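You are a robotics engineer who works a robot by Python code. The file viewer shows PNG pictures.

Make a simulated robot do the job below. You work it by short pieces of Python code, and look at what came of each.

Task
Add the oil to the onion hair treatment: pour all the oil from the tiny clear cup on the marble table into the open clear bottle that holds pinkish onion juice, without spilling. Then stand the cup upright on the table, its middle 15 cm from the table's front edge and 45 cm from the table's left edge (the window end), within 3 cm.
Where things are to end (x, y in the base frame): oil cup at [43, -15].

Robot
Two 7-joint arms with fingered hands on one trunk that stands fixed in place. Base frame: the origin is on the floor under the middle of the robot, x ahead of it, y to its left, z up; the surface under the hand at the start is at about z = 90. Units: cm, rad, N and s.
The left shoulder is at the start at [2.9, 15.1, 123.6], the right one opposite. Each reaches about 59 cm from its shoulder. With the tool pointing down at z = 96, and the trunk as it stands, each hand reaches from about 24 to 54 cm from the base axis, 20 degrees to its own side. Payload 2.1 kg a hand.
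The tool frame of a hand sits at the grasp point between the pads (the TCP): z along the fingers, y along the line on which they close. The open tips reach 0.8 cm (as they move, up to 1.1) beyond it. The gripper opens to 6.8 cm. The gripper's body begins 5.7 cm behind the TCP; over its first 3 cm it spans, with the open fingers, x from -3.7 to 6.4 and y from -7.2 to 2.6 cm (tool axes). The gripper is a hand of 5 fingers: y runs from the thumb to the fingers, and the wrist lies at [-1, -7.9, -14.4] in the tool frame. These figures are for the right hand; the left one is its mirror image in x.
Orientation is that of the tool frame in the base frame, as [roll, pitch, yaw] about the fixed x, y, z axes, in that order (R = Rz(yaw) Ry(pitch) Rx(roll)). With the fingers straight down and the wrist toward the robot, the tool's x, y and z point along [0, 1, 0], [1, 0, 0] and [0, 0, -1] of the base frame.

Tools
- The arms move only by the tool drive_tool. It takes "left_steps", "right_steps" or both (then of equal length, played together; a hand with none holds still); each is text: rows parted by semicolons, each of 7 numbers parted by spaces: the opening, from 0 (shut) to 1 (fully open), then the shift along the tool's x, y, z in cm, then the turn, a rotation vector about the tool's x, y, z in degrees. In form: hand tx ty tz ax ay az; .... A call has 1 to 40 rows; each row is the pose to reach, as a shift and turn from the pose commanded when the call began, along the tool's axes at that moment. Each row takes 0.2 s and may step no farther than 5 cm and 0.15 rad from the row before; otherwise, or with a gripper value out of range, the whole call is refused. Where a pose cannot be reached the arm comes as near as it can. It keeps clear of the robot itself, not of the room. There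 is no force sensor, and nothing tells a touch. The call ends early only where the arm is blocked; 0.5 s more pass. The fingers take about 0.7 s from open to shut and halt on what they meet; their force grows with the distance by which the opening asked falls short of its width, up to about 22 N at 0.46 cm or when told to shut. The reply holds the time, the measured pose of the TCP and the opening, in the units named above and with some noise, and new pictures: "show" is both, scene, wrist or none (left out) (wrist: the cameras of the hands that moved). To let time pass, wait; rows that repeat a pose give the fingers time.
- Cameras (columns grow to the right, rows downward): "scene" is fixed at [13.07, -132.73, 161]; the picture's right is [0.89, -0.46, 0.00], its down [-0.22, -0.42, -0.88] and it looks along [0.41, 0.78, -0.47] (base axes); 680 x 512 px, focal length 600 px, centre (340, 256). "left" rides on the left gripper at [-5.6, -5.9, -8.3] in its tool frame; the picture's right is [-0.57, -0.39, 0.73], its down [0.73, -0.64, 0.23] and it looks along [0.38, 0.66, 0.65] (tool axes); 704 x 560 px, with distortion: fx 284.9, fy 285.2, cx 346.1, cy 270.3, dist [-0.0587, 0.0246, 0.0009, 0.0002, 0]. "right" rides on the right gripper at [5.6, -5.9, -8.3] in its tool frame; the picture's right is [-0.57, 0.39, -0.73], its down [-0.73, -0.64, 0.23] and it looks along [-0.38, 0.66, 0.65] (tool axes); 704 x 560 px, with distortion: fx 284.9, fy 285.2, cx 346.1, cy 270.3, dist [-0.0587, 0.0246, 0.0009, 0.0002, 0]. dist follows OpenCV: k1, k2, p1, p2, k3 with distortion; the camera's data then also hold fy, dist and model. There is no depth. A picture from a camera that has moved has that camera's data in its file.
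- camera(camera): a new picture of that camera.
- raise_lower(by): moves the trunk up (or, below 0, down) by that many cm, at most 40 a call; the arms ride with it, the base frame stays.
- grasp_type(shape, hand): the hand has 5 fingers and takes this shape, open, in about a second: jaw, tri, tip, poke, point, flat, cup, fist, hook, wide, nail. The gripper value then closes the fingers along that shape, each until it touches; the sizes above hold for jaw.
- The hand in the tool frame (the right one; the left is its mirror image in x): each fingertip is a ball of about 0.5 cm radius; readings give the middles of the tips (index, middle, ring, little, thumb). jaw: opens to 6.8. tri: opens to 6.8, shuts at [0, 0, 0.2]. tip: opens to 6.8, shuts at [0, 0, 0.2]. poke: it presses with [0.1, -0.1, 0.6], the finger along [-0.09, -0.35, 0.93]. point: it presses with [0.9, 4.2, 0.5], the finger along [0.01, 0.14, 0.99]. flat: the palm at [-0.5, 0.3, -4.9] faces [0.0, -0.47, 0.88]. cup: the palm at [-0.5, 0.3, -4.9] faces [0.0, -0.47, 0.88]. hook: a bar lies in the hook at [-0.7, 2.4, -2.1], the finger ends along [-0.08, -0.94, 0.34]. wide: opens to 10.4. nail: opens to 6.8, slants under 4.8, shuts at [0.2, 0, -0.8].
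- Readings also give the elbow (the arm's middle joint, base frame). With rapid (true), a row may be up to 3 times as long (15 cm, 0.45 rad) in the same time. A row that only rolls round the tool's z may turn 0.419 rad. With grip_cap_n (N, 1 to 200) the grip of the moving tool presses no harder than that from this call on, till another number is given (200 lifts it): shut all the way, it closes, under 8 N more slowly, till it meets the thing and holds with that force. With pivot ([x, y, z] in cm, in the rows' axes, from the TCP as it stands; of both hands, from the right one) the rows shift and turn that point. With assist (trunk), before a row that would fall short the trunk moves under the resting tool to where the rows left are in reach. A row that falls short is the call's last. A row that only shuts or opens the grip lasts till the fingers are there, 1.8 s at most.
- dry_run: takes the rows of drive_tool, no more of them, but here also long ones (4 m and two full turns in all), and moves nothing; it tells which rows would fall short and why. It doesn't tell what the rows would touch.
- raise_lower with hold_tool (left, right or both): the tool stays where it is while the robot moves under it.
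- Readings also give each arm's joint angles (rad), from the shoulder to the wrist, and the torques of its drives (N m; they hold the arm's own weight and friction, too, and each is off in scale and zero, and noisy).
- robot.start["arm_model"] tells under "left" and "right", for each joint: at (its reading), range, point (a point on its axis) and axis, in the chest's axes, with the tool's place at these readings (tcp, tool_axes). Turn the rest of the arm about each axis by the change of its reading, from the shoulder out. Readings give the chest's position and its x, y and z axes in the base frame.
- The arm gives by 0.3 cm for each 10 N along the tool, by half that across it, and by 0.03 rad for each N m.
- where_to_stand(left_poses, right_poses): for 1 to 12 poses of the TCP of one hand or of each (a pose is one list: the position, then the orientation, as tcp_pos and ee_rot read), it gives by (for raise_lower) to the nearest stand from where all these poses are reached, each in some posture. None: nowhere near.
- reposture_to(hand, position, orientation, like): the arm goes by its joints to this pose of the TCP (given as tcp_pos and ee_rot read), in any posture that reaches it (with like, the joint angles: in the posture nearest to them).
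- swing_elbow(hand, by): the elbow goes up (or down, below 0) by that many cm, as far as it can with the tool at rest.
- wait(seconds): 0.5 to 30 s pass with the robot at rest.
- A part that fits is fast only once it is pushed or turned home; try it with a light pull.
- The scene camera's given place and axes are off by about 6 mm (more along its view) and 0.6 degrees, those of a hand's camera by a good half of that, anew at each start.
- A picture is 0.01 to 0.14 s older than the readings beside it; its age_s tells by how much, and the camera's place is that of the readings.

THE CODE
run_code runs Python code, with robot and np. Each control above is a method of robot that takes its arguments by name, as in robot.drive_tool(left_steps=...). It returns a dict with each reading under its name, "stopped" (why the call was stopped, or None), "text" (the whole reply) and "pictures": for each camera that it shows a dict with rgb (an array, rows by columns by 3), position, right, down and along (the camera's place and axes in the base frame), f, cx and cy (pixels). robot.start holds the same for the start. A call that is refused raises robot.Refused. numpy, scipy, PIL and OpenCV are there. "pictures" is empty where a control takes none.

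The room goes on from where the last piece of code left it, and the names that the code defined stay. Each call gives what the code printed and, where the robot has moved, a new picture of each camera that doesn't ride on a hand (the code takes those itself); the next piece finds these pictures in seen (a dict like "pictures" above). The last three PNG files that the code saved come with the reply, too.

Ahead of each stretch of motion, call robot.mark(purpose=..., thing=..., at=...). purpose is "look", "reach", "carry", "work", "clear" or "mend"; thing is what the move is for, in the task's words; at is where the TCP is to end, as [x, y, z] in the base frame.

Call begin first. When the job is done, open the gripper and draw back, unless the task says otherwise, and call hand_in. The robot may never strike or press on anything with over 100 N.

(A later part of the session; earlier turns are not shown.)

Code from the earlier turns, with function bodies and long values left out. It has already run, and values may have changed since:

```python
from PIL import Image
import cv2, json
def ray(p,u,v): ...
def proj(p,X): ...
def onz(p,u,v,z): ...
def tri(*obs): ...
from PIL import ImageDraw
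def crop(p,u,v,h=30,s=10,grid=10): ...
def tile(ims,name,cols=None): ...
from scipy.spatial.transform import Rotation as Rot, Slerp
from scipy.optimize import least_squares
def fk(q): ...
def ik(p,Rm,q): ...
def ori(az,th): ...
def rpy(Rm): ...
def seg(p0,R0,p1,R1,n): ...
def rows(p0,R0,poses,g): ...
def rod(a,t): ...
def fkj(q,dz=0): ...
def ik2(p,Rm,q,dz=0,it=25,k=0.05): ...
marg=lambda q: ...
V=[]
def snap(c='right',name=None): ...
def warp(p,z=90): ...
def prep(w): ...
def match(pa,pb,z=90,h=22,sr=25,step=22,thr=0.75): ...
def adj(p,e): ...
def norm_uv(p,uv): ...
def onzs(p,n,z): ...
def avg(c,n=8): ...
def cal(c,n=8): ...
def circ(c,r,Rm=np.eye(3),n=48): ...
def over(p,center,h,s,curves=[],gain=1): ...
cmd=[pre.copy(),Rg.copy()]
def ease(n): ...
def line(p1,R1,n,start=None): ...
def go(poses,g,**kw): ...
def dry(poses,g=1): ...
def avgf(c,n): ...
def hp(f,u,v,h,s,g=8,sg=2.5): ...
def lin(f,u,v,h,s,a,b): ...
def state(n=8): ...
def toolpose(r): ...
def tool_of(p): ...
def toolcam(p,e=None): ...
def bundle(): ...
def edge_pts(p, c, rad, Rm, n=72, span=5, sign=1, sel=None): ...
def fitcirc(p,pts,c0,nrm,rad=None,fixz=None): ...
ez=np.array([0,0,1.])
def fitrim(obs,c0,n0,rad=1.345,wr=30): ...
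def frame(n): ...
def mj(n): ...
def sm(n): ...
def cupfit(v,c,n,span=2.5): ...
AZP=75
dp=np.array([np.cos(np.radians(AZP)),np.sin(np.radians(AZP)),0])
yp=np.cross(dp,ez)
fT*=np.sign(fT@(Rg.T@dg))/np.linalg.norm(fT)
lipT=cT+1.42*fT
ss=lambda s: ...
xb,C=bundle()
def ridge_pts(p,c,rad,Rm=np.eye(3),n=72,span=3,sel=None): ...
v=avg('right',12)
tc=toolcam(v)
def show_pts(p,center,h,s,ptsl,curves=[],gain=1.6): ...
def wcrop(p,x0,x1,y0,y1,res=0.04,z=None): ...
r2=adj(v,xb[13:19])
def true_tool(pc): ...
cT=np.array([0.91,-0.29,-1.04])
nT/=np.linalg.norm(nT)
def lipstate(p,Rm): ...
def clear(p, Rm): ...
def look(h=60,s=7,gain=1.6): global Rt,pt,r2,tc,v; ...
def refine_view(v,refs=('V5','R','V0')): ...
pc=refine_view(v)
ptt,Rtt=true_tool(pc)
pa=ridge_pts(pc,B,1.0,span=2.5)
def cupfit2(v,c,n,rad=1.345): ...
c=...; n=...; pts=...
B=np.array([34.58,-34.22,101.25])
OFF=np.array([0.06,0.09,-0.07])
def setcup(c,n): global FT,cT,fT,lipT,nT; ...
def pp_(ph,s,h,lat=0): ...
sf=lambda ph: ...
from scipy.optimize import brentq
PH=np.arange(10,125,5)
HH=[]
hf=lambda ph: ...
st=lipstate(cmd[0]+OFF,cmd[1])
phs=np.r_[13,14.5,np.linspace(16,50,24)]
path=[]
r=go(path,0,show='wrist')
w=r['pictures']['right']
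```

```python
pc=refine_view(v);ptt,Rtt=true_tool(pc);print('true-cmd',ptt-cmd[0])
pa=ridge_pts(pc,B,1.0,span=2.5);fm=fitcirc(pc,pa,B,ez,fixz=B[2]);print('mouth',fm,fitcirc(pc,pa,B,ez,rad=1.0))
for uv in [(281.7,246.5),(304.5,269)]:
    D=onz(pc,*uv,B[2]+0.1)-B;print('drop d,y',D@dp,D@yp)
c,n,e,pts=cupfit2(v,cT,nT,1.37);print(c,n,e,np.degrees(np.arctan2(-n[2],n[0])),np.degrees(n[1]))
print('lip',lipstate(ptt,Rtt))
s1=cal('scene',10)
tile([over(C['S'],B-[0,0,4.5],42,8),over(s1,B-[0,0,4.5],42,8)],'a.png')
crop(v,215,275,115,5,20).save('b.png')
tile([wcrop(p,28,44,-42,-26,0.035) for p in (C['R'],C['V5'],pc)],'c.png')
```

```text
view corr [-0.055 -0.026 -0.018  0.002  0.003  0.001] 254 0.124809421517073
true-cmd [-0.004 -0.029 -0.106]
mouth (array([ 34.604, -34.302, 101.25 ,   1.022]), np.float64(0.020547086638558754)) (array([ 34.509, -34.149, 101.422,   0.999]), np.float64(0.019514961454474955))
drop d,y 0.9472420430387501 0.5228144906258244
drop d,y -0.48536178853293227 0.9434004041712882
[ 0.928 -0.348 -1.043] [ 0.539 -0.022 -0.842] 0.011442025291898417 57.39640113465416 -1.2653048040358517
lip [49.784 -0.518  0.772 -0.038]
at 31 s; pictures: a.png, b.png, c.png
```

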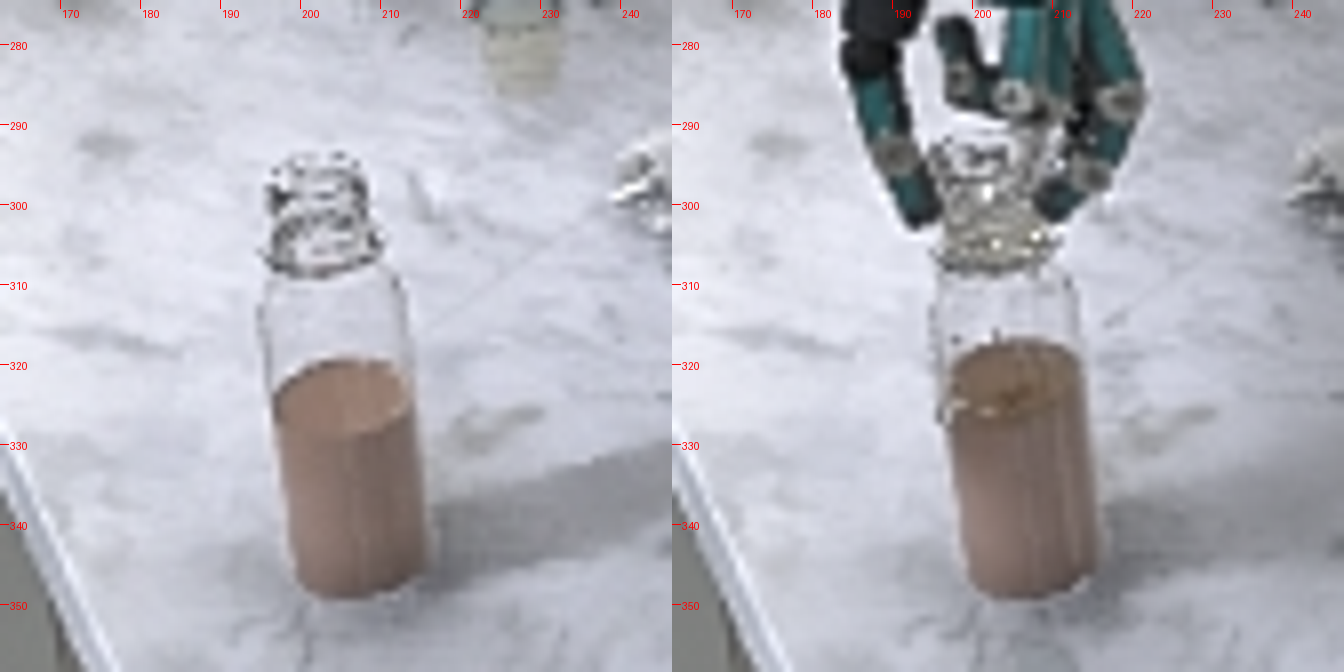

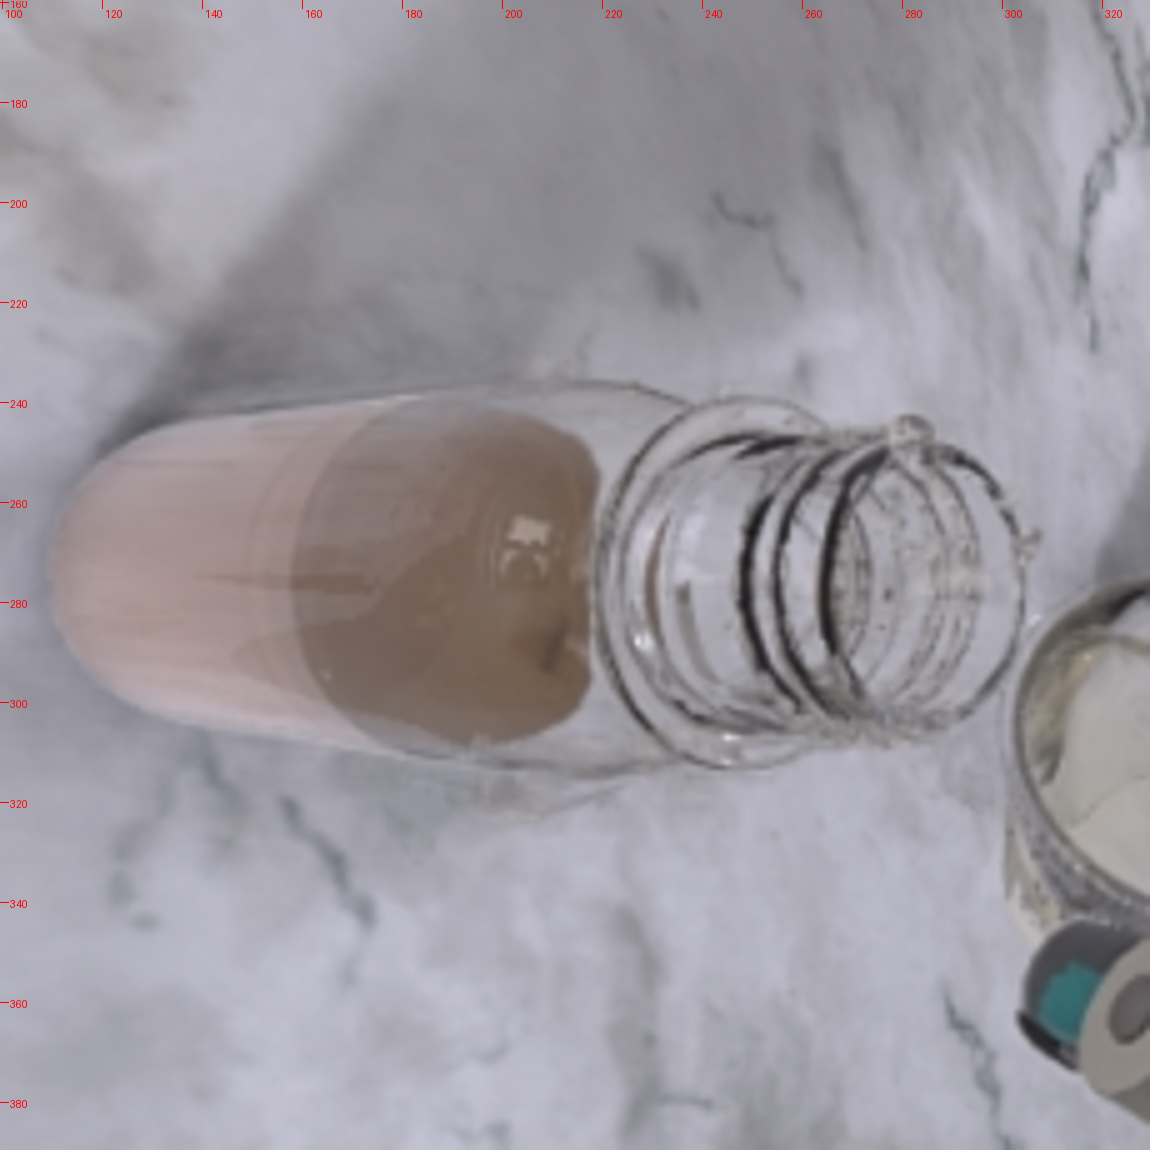

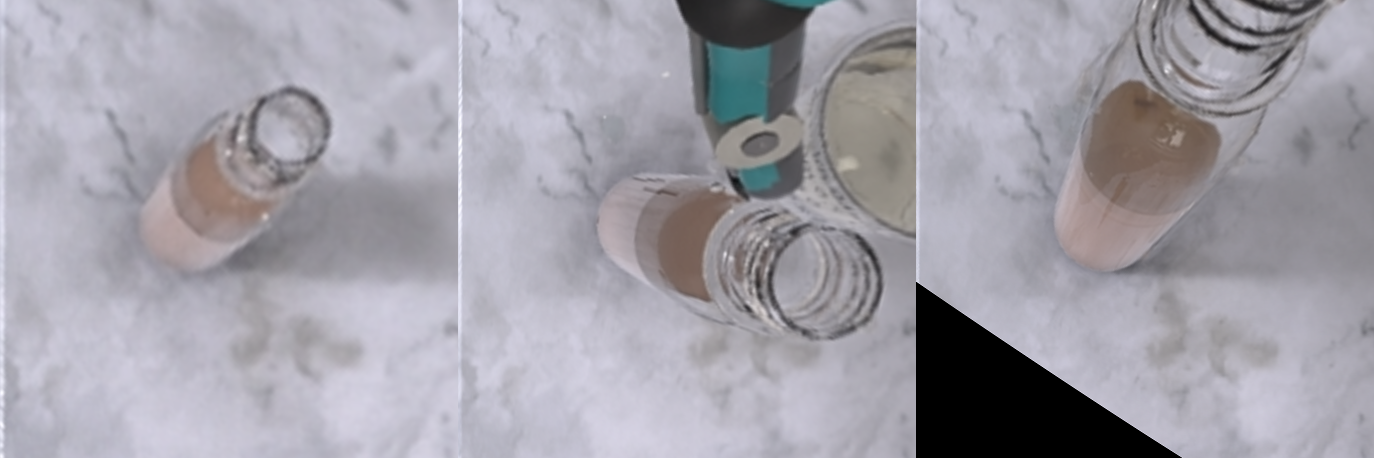

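```python
fr=avgf('right',16);fs=avgf('scene',16)
def lin2(f,u0,u1,v0,v1,s,a,b):
    D=np.clip((f[v0:v1,u0:u1]-a)/(b-a)*255,0,255).astype('u1');im=Image.fromarray(D).resize(((u1-u0)*s,(v1-v0)*s),Image.BICUBIC);d=ImageDraw.Draw(im)
    for u in range(u0,u1):
        if u%20==0:d.text(((u-u0)*s,2),str(u),fill='red')
    for u in range(v0,v1):
        if u%20==0:d.text((2,(u-v0)*s),str(u),fill='red')
    return im
tile([lin2(w['rgb'].astype(float),100,335,220,345,6,90,195),lin2(fr,100,335,220,345,6,90,195)],'a.png',1)
tile([lin2(C['S']['rgb'].astype(float),180,230,285,360,11,100,230),lin2(fs,180,230,285,360,11,100,230)],'b.png')
```

```text
at 31 s; pictures: a.png, b.png
```

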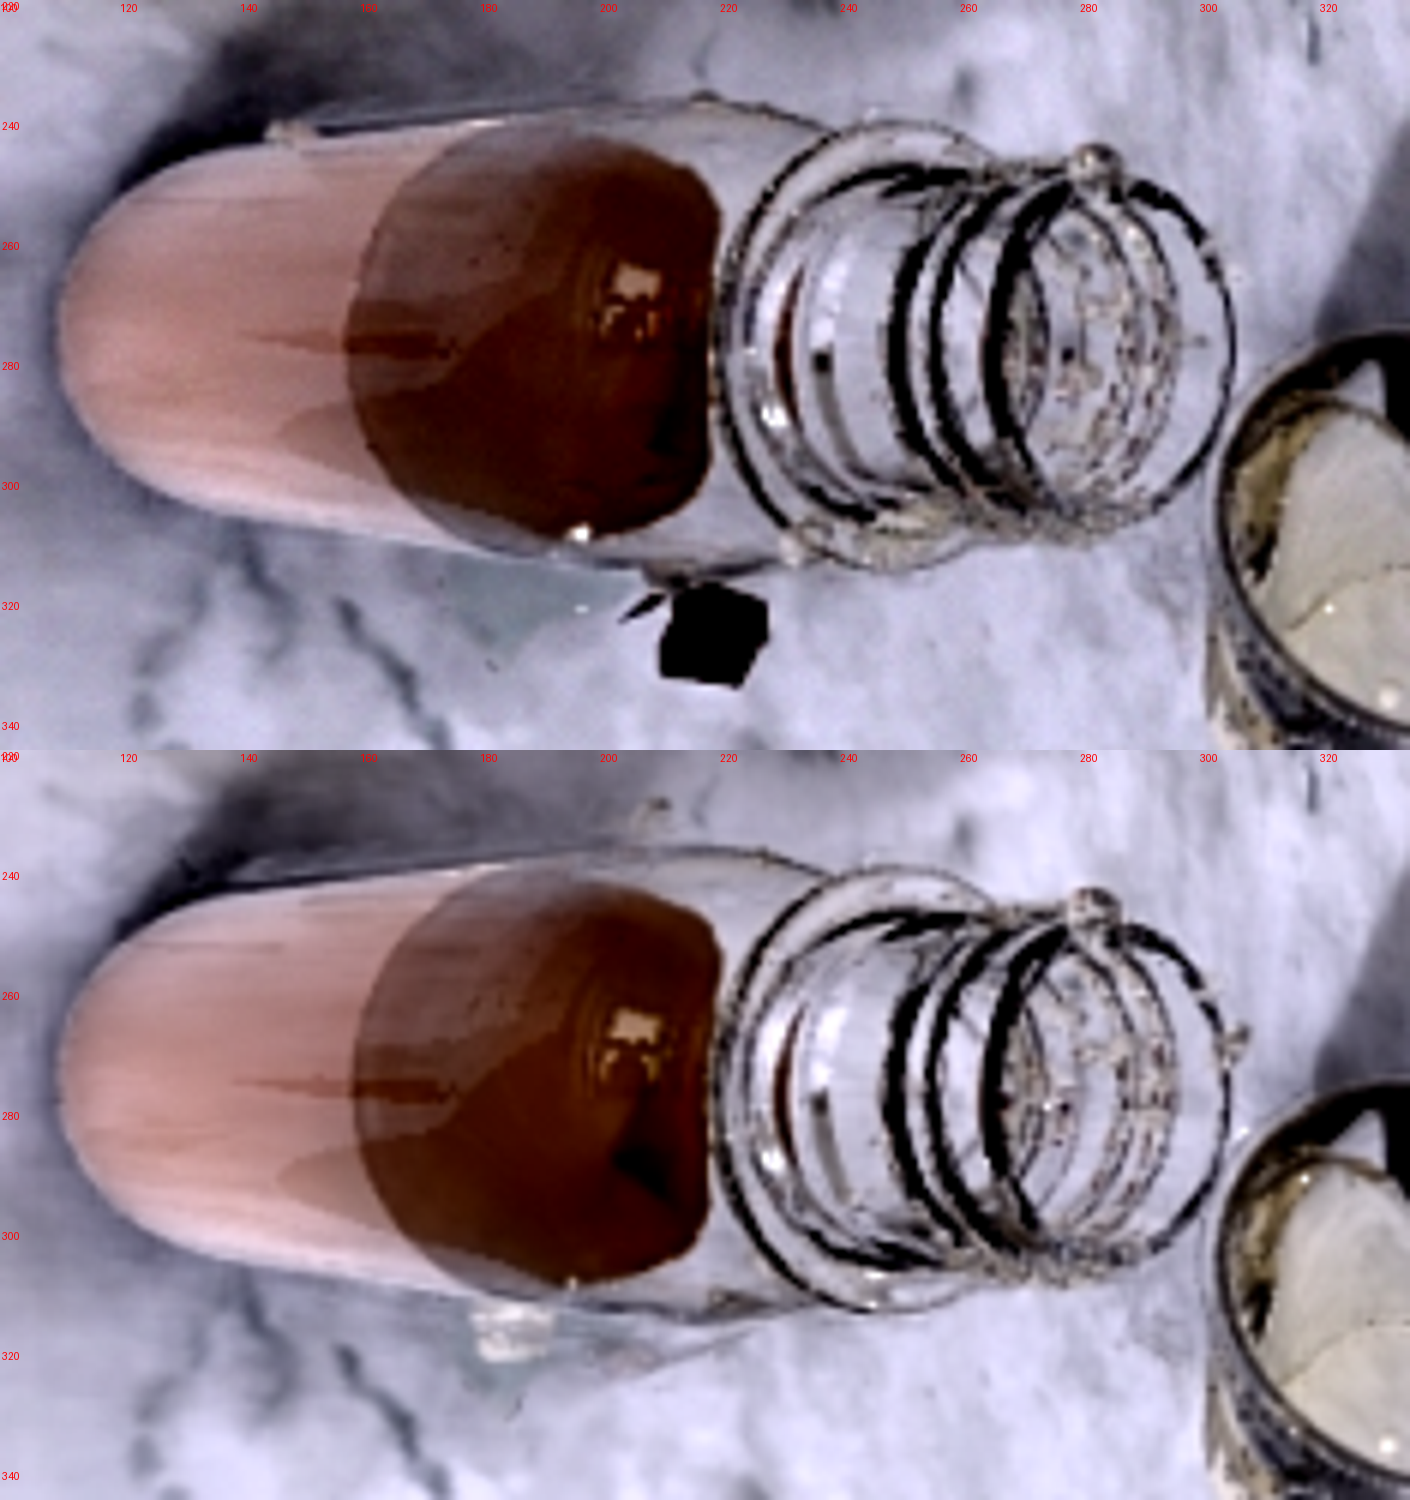

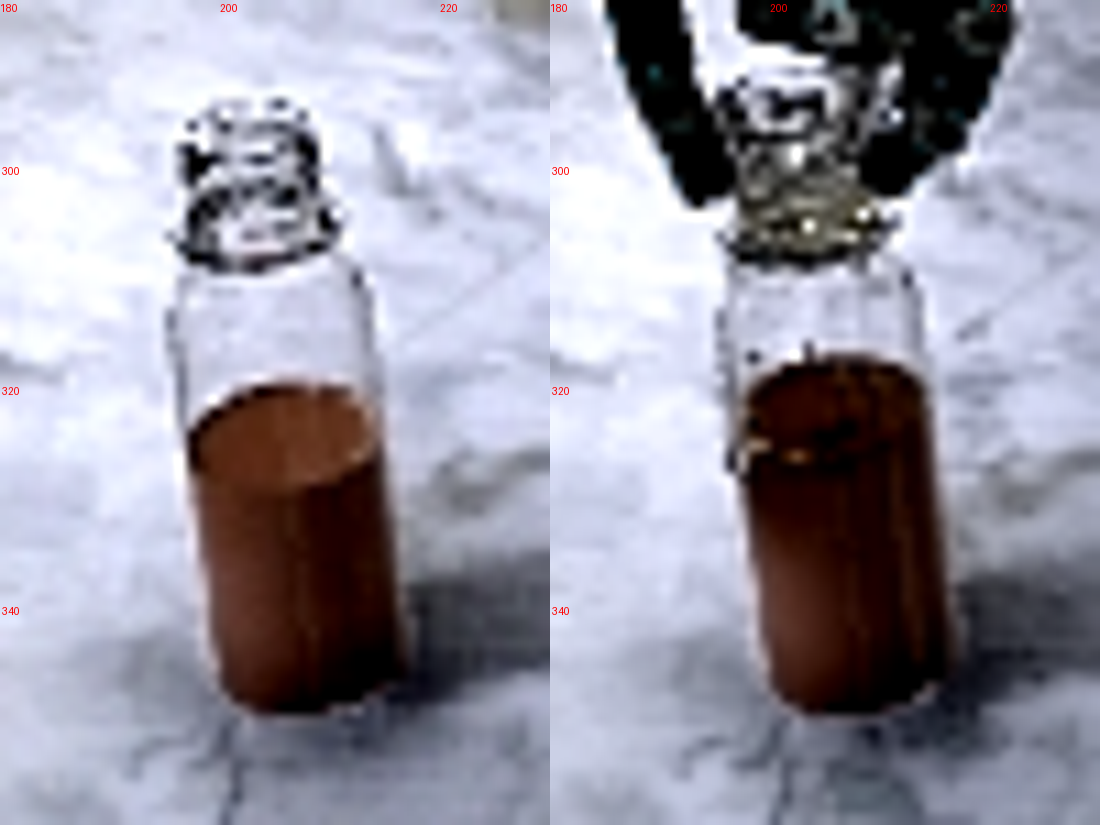

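```python
def topedge(p,z0,sel,rad=1.72,span=6,sign=1):
    c=np.array([B[0],B[1],z0]);pts=edge_pts(p,c,rad,np.eye(3),span=span,sign=sign,sel=sel)
    n=norm_uv(p,pts)
    f=lambda x:np.linalg.norm(onzs(p,n,x[0])[:,:2]-B[:2],axis=1)-rad
    s=least_squares(f,[z0],loss='soft_l1',f_scale=0.02);return s.x[0],np.median(np.abs(s.fun)),pts
pc6=refine_view(V[6]);pcn=dict(pc);pcn['rgb']=fr.round().astype('u1')
ims=[]
for nm,p,z0 in (('V5',C['V5'],95.6),('V6',pc6,95.6),('now',pcn,96.1)):
    c=np.array([B[0],B[1],z0]);dn=proj(p,c-[0,0,1])[0]-proj(p,c)[0];dn/=np.linalg.norm(dn)
    z,e,pts=topedge(p,z0,lambda a:a@dn/np.linalg.norm(a)>0.5);print(nm,z,e)
    ims.append(show_pts(p,c,55,5,pts,[(circ([B[0],B[1],z],1.72),'red')],1.3))
tile(ims,'a.png')
# scene: far edge of the surface
for f in (C['S']['rgb'].astype(float),fs):
    prof=f[311:324,202:210,2].mean(1);a,b=prof[:2].mean(),prof[-2:].mean();print(prof.round(0),311+np.sum((prof-b)/(a-b))-0.5)
def hpw(p):
    g=np.array(wcrop(p,28,44,-42,-26,0.025)).astype('f4');return Image.fromarray(np.clip(128+3*(g-cv2.GaussianBlur(g,(0,0),25)),0,255).astype('u1'))
tile([hpw(pc6),hpw(pcn)],'b.png')
```

```text
view corr [-0.035  0.032 -0.029 -0.    -0.002 -0.001] 539 0.08773999728459461
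V5 94.84604007742085 0.02088875175653926
V6 94.73033199128305 0.009612508108764573
now 95.54498650396086 0.02710963251336196
[222. 222. 222. 224. 219. 219. 220. 220. 200. 121. 112. 112. 113.] 319.2735310895608
[207. 212. 216. 219. 216. 209. 154.  96.  95.  89.  90.  87.  79.] 317.53043706888553
at 31 s; pictures: a.png, b.png
```

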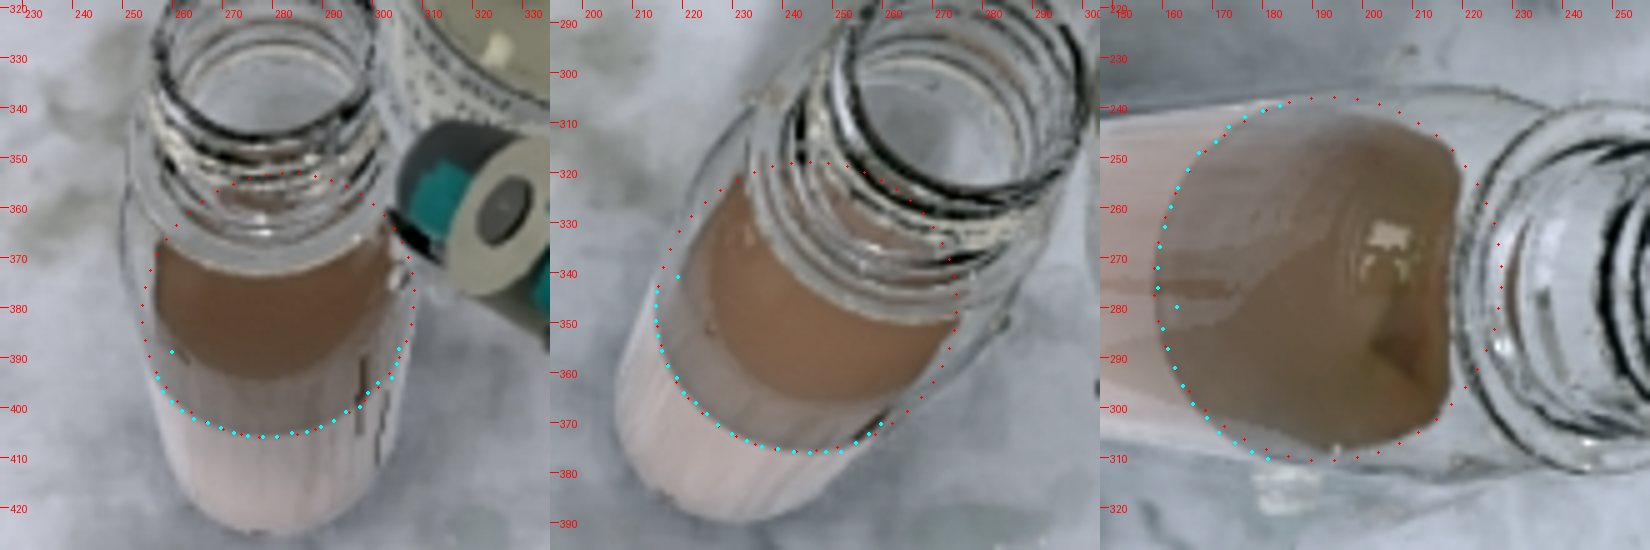

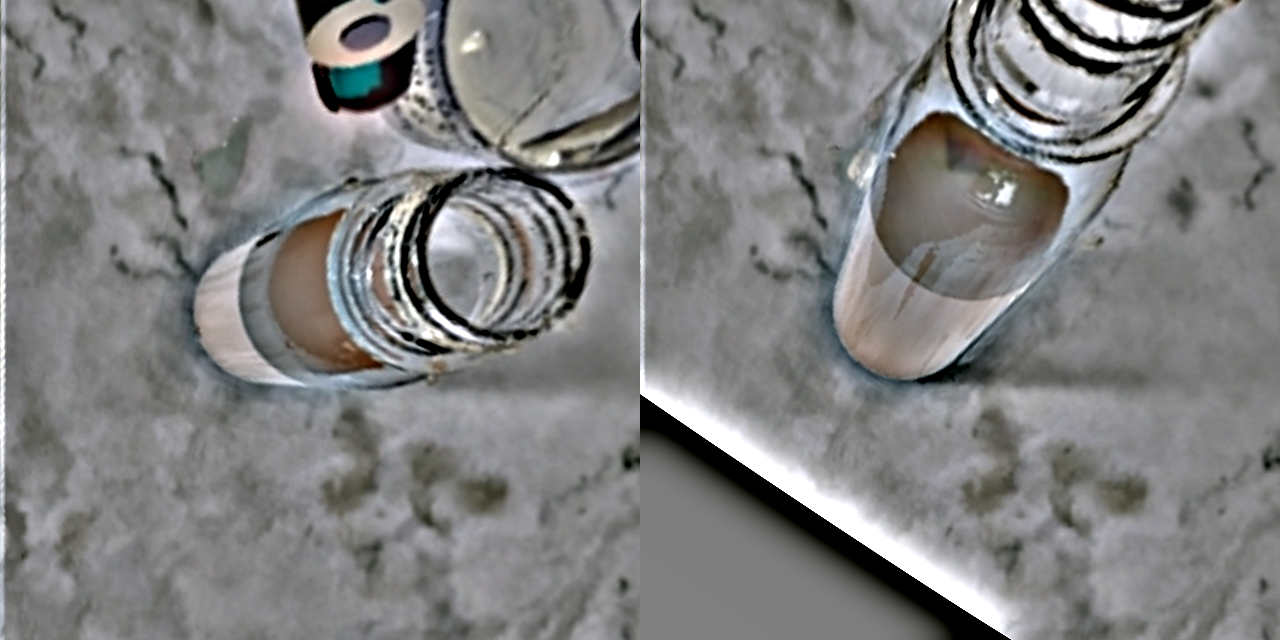

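```python
def wl(p,x0=29,x1=38,y0=-43,y1=-34,res=0.025,g=3):
    a=np.array(wcrop(p,x0,x1,y0,y1,res)).astype('f4');m=np.median(a.reshape(-1,3),0)
    return Image.fromarray(np.clip(150+g*(a-m),0,255).astype('u1'))
pw=dict(pc);pw['rgb']=w['rgb'];sn=dict(s1);sn['rgb']=fs.round().astype('u1')
tile([wl(C['R']),wl(C['V5']),wl(pc6),wl(pw),wl(pcn),wl(C['S']),wl(sn),wl(pc)],'a.png',4)
tile([crop(V[5],305,385,60,7,20),crop(V[6],265,355,60,7,20)],'b.png')
```

```text
at 31 s; pictures: a.png, b.png
```

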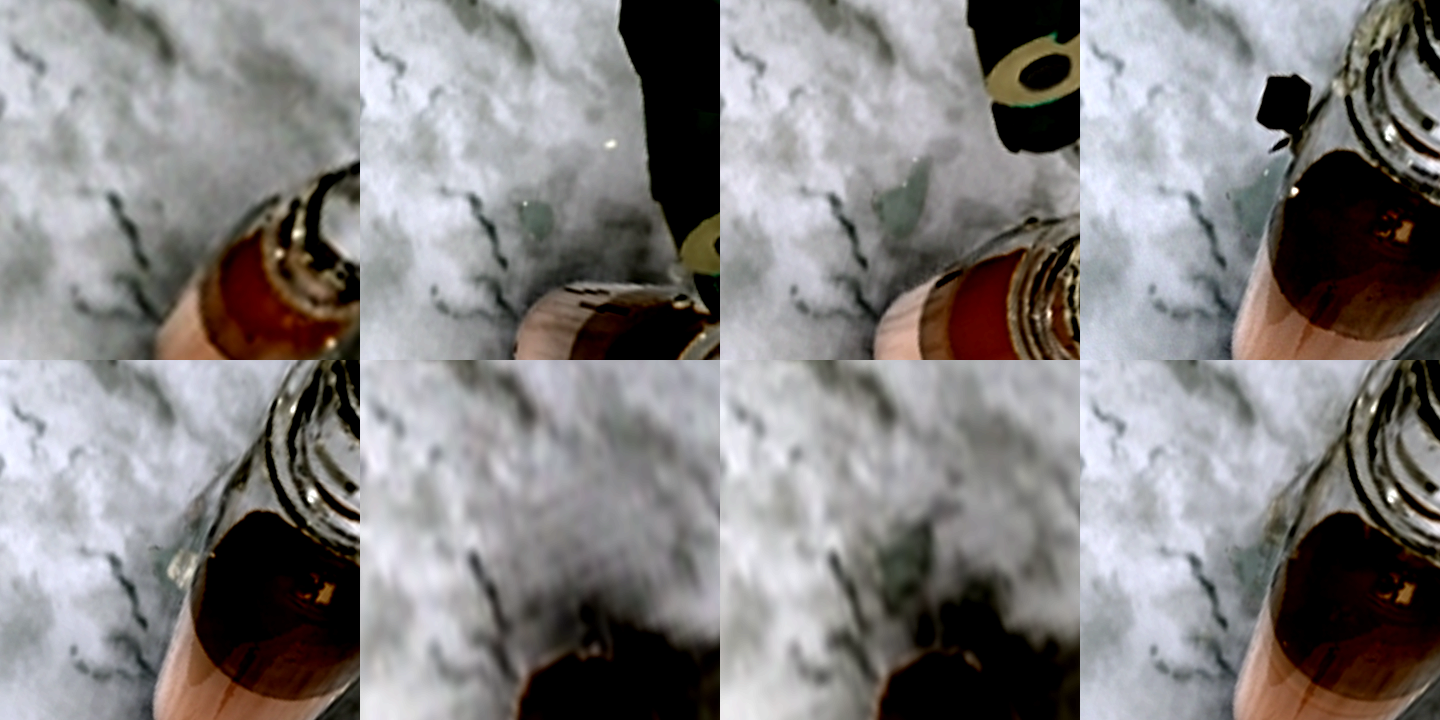

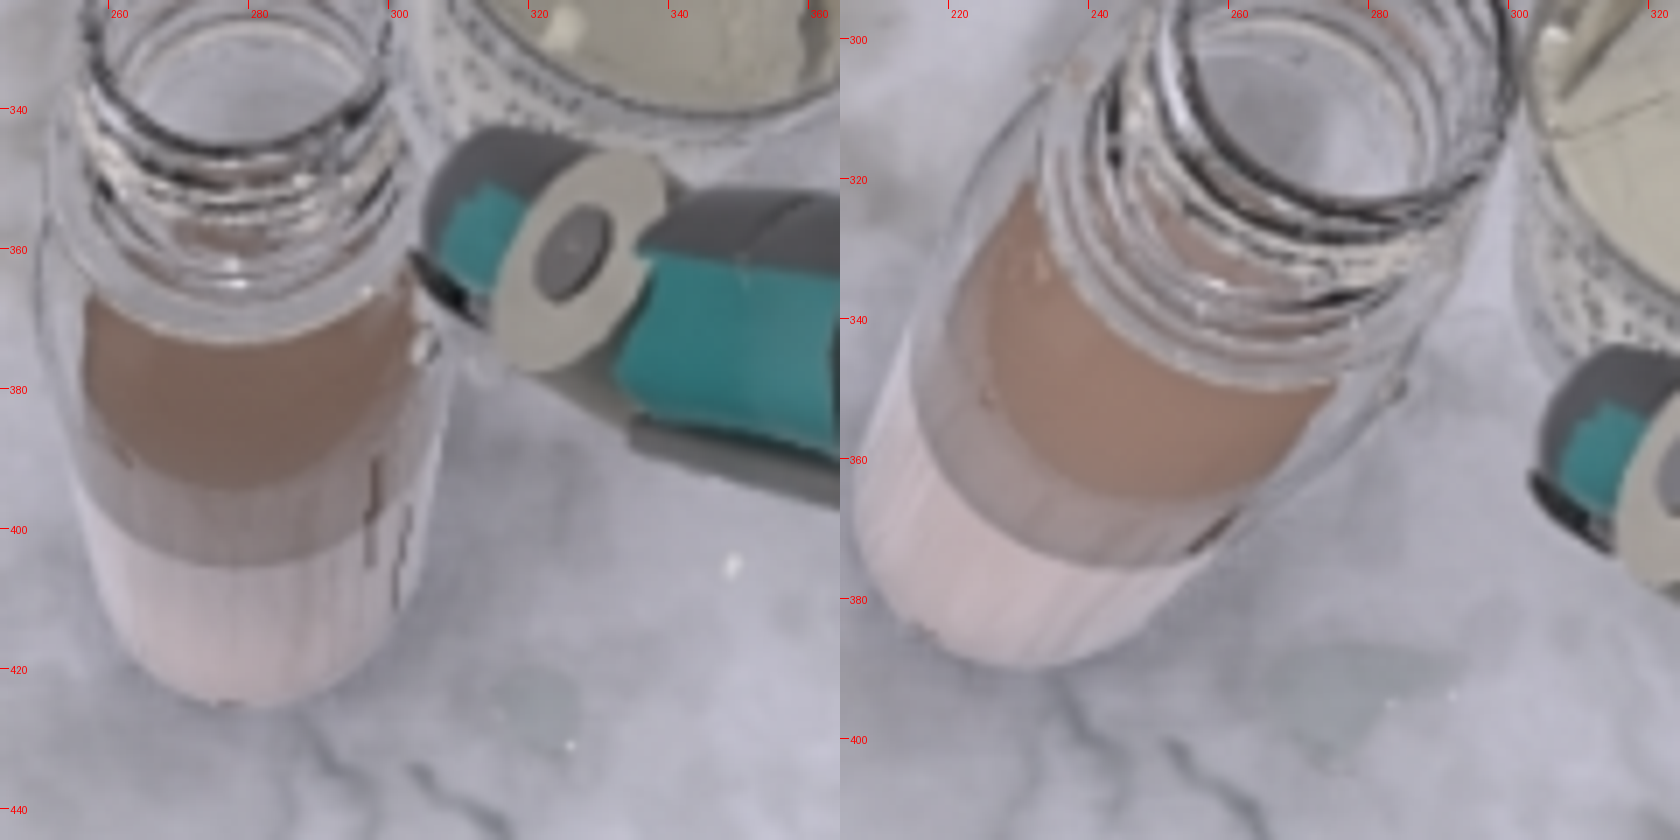

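```python
setcup([0.925,-0.34,-1.04],[0.541,-0.03,-0.84]);OFF=np.array([0.0,0.0,-0.12])
sf=lambda ph:np.interp(ph,[50,70,90,115],[-0.08,-0.05,0.0,0.08])
PH=np.arange(45,125,5);HH=[]
for ph in PH:
    def g(h):p,Rm=pp_(ph,sf(ph),h);return clear(p+OFF,Rm)-0.32
    HH.append(max(0.5,brentq(g,0.05,4)))
print(np.array(HH));hf=lambda ph:np.interp(ph,PH,HH)
st=lipstate(cmd[0]+OFF,cmd[1]);print('now',st)
first=seg(cmd[0],cmd[1],*pp_(51,sf(51),hf(51)),3)
phs=np.r_[np.arange(53,86,2.2),89,92.5,96,100,104,108,111,113,114]
path=first+[pp_(ph,sf(ph),hf(ph)) for ph in phs]
print(len(path),[round(float(clear(p+OFF,Rm)),2) for p,Rm in path])
txt=robot.dry_run(right_steps=rows(cmd[0],cmd[1],path,0))['text'];print(txt)
assert 'every row' in txt
robot.mark(purpose='work',thing='pour the oil into the open clear bottle',at=path[-1][0].tolist())
r=go(path,0,show='wrist')
w=r['pictures']['right'];crop(w,305,295,85,6).save('b.png')
robot.wait(seconds=2)
look(70,6,1.4)
Image.fromarray(v['rgb']).save('r.png')
```

```text
[1.148 1.005 0.878 0.761 0.655 0.557 0.5   0.5   0.5   0.5   0.5   0.5
 0.5   0.5   0.5   0.5  ]
now [49.714 -0.471  0.769 -0.045]
27 [0.32, 0.32, 0.32, 0.33, 0.32, 0.32, 0.32, 0.32, 0.32, 0.32, 0.32, 0.32, 0.34, 0.36, 0.4, 0.4, 0.4, 0.4, 0.4, 0.4, 0.4, 0.4, 0.4, 0.41, 0.41, 0.41, 0.41]
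every row is in reach
right fingertips at the last pose, as now bent (base frame): [[36.0, -35.4, 103.3], [35.9, -35.4, 104.4], [35.4, -31.1, 106.1], [35.5, -30.9, 107.0], [33.1, -34.5, 103.9]]
stopped None t 36.9 tcp [34.67, -34.88, 103.95] err [-0.063 -0.077  0.024] [-0.057  0.373  0.087]
w 1.87 [[0.61, 1.36, 0.27], [-0.43, 1.28, 0.22], [-1.61, -0.47, -4.03], [-2.43, -0.43, -4.43], [0.02, -1.6, 0.17]] q [0.723, 0.84, -1.061, 1.637, -0.394, -1.874, 0.309] elbow [14.1, -29.79, 112.04]
tool-cmd [-0.06  -0.019  0.003]
at 39 s; pictures: scene, b.png, a.png, r.png
```

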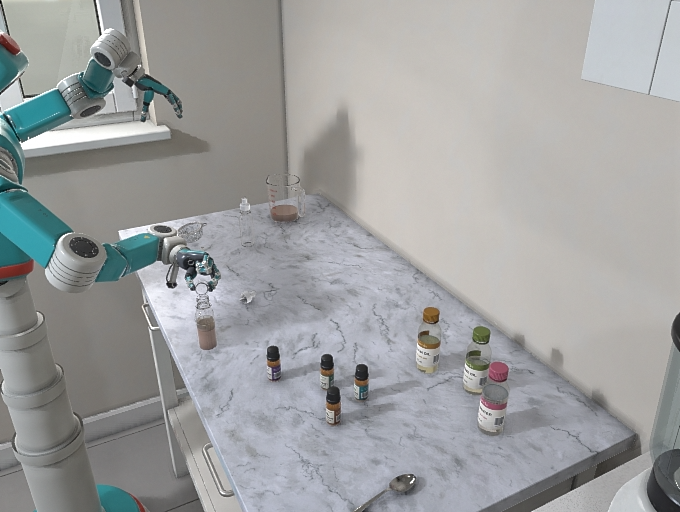

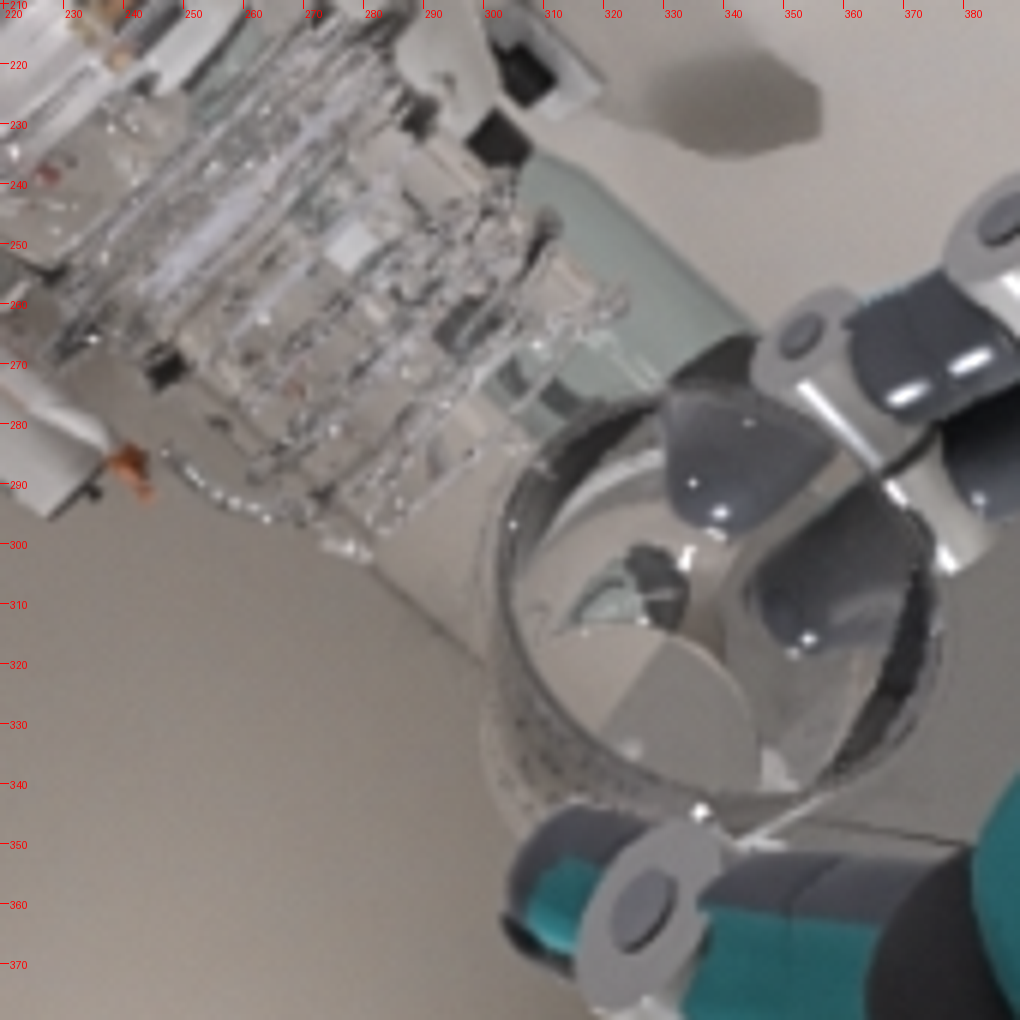

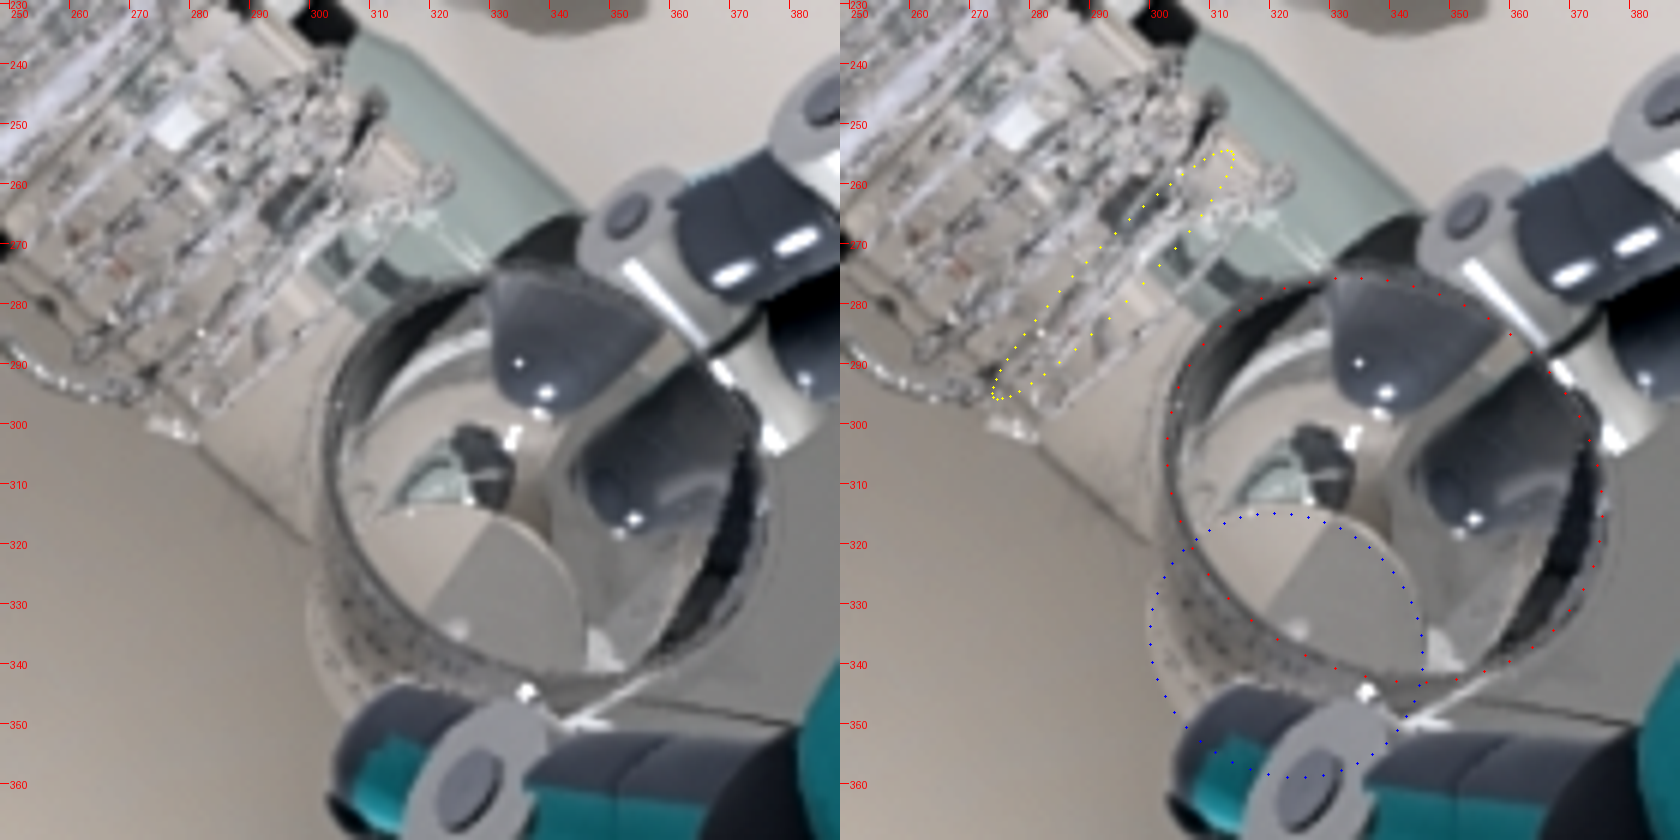

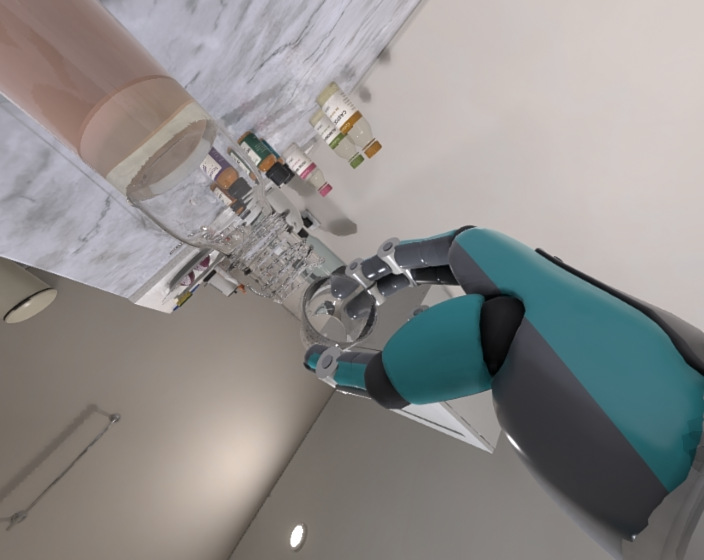

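```python
fr=avgf('right',12);fs=avgf('scene',12)
lin2(fr,285,385,255,355,10,60,210).save('a.png')
pn=dict(r2);pn['rgb']=fr.round().astype('u1')
over(pn,[B[0],B[1],96],110,4,[(circ([B[0],B[1],z],1.72),col) for z,col in((94.9,'red'),(95.9,'blue'))],1.3).save('b.png')
prof=fs[309:322,202:210,2].mean(1);print(prof.round(0))
sn=dict(s1);sn['rgb']=fs.round().astype('u1')
tile([lin2(fs,175,235,275,365,9,60,240),wl(sn,28,42,-43,-27,0.025,2)],'c.png')
```

```text
[176. 192. 188. 191. 193. 198. 161. 164. 156. 125. 100.  96.  98.]
at 39 s; pictures: a.png, b.png, c.png
```

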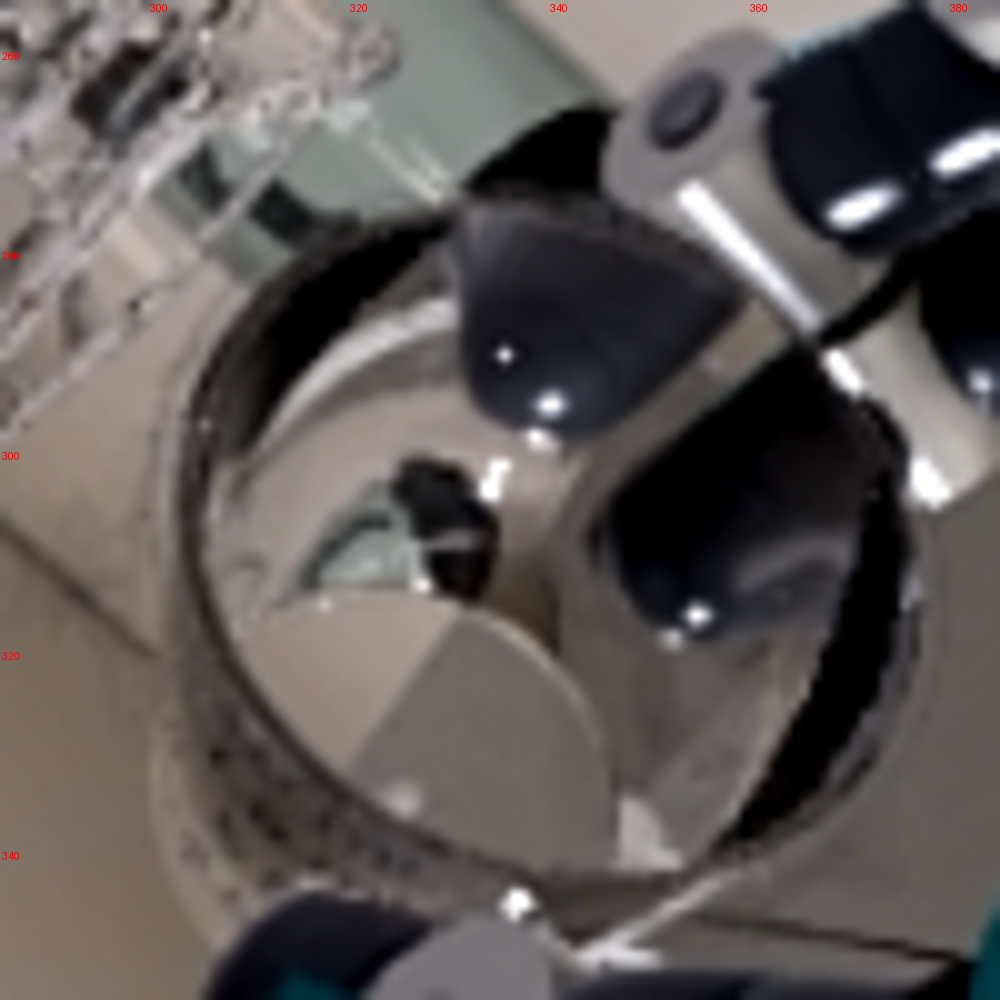

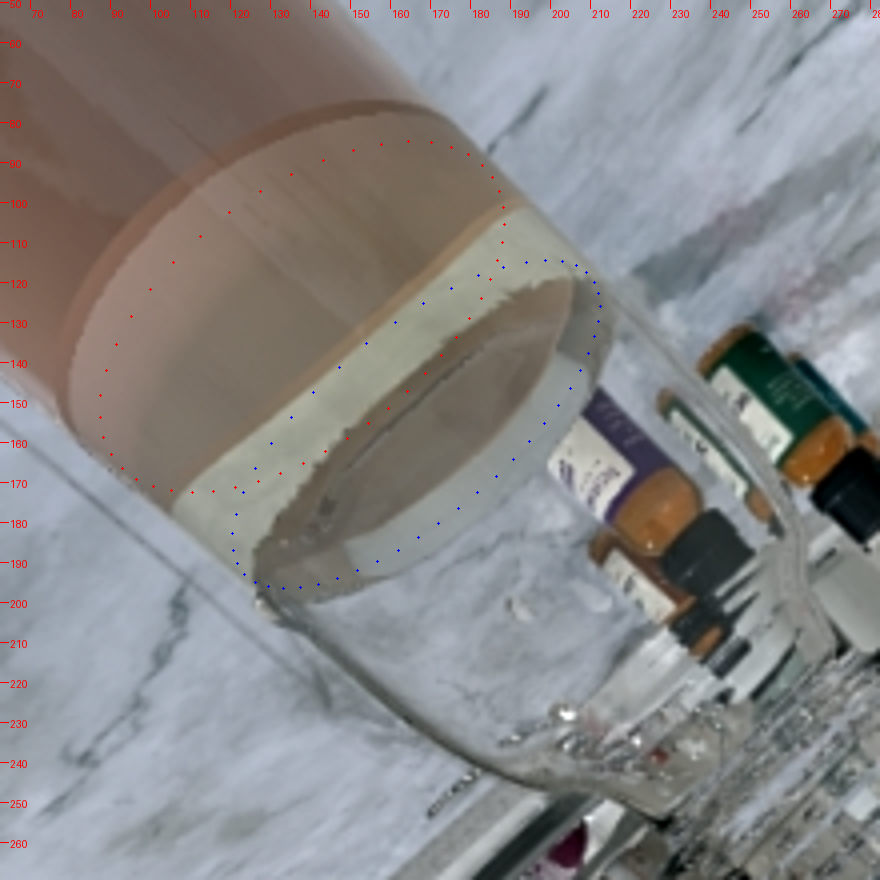

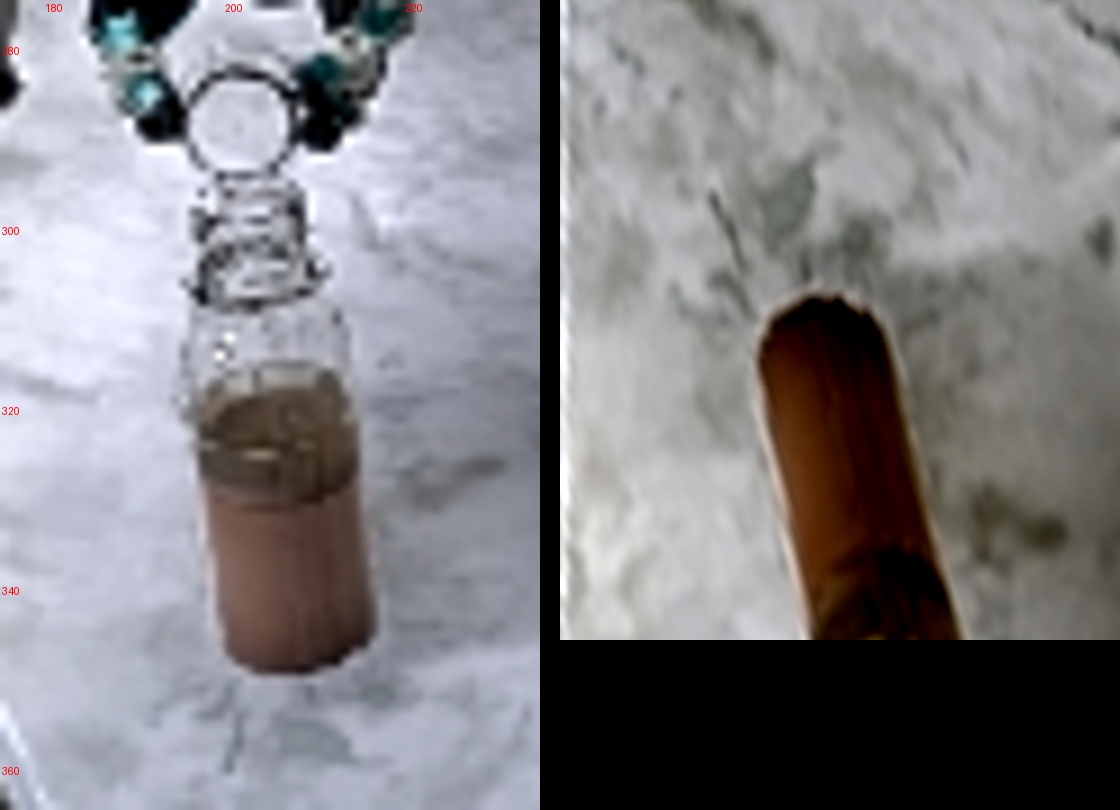

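```python
print('corner',onz(C['L'],446,541,xb[0]),onz(C['S'],118.5,231,xb[0]),'front',onz(C['R'],0,282,xb[0]),onz(C['L'],704,413,xb[0]))
TG=np.array([43.0,-15.1,xb[0]])
def cupR(az,ph):
    a=np.radians(ph);d=np.array([np.cos(np.radians(az)),np.sin(np.radians(az)),0]);f=np.cos(a)*d-np.sin(a)*ez;n=np.sin(a)*d+np.cos(a)*ez
    return np.stack([f,np.cross(n,f),n],1)@FT.T
baseT=cT-2.64*nT
Rp=cupR(52,0);pl=TG-Rp@baseT;above=pl+[0,0,1.5]
a0=cmd[0].copy();n=26;path=[]
for s in np.linspace(0,1,n+1)[1:]:
    ph=114*(1-ss(s/0.88));wv=ss((s-0.15)/0.8)
    p=a0+(above-a0)*wv
    p[:2]-=0.9*dp[:2]*ss(s/0.3)*(1-wv)
    p[2]=a0[2]+1.6*ss(s/0.25)+(above[2]-a0[2]-1.6)*ss((s-0.45)/0.55)
    path.append((p,cupR(AZP+(52-AZP)*wv,ph)))
hb=np.array([[x,y,z] for x in(-3.8,-1,1.6) for y in(-4.4,-2,0,2,4.8) for z in(-8.5,-6,-4,-2)]+[[x,y,0.7] for x in(-1,1) for y in(-2,2)]+[[x,y,z] for x in (-3.7,6.4) for y in(-7.2,-2,2.6) for z in(-5.7,-8.7)]+[[-1+a,-7.9+b,-14.4+c] for a in(-4,4) for b in(-4,4) for c in(-4,4)])
def hclear(p,Rm):
    W=hb@Rm.T+p-B;return np.hypot(np.maximum(np.hypot(W[:,0],W[:,1])-np.where(W[:,2]>-1.5,1.3,1.9),0),np.maximum(W[:,2]-0.2,0)).min()
prev=cmd[1]
for p,Rm in path:
    print(p.round(1),round(float(clear(p,Rm)),2),round(float(hclear(p,Rm)),1),round(float(np.linalg.norm(Rot.from_matrix(prev.T@Rm).as_rotvec())),3));prev=Rm
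dry(path+[(pl,Rp)],0)
```

```text
corner [27.846 29.584 90.031] [27.903 29.09  90.031] front [ 27.881 -14.7    90.031] [27.843 -5.8   90.031]
[ 34.7 -34.8 104. ] 0.64 1.4 0.011
[ 34.7 -34.9 104.3] 0.92 1.7 0.032
[ 34.7 -35.1 104.6] 1.3 2.1 0.051
[ 34.6 -35.3 105. ] 1.72 2.5 0.068
[ 34.6 -35.3 105.3] 2.11 2.8 0.082
[ 34.8 -35.  105.5] 2.41 2.9 0.096
[ 35.  -34.4 105.5] 2.59 2.9 0.107
[ 35.4 -33.6 105.5] 2.85 2.9 0.116
[ 35.8 -32.6 105.5] 2.76 3.2 0.123
[ 36.3 -31.5 105.5] 3.01 3.9 0.129
[ 36.8 -30.2 105.5] 3.96 4.6 0.132
[ 37.4 -28.9 105.5] 5.31 5.4 0.133
[ 38.  -27.4 105.2] 6.24 6.4 0.132
[ 38.6 -26.  104.6] 7.27 7.0 0.129
[ 39.2 -24.5 103.8] 8.49 7.0 0.124
[ 39.8 -23.1 102.8] 9.0 7.5 0.117
[ 40.4 -21.7 101.6] 9.0 8.3 0.108
[ 41.  -20.4 100.3] 9.0 8.8 0.097
[ 41.5 -19.2  99. ] 9.0 8.9 0.084
[ 42.  -18.1  97.6] 9.0 9.1 0.069
[ 42.4 -17.1  96.4] 9.0 9.5 0.052
[ 42.7 -16.4  95.2] 9.0 10.1 0.033
[ 42.9 -15.8  94.2] 9.0 10.0 0.014
[ 43.1 -15.5  93.5] 9.0 10.1 0.006
[ 43.1 -15.5  93. ] 9.0 9.9 0.001
[ 43.1 -15.5  92.8] 9.0 9.9 0.0
every row is in reach
right fingertips at the last pose, as now bent (base frame): [[44.6, -15.8, 91.3], [43.9, -16.5, 90.8], [40.7, -18.0, 93.8], [40.1, -18.7, 93.7], [41.9, -14.4, 91.2]]
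at 39 s; pictures: scene
```

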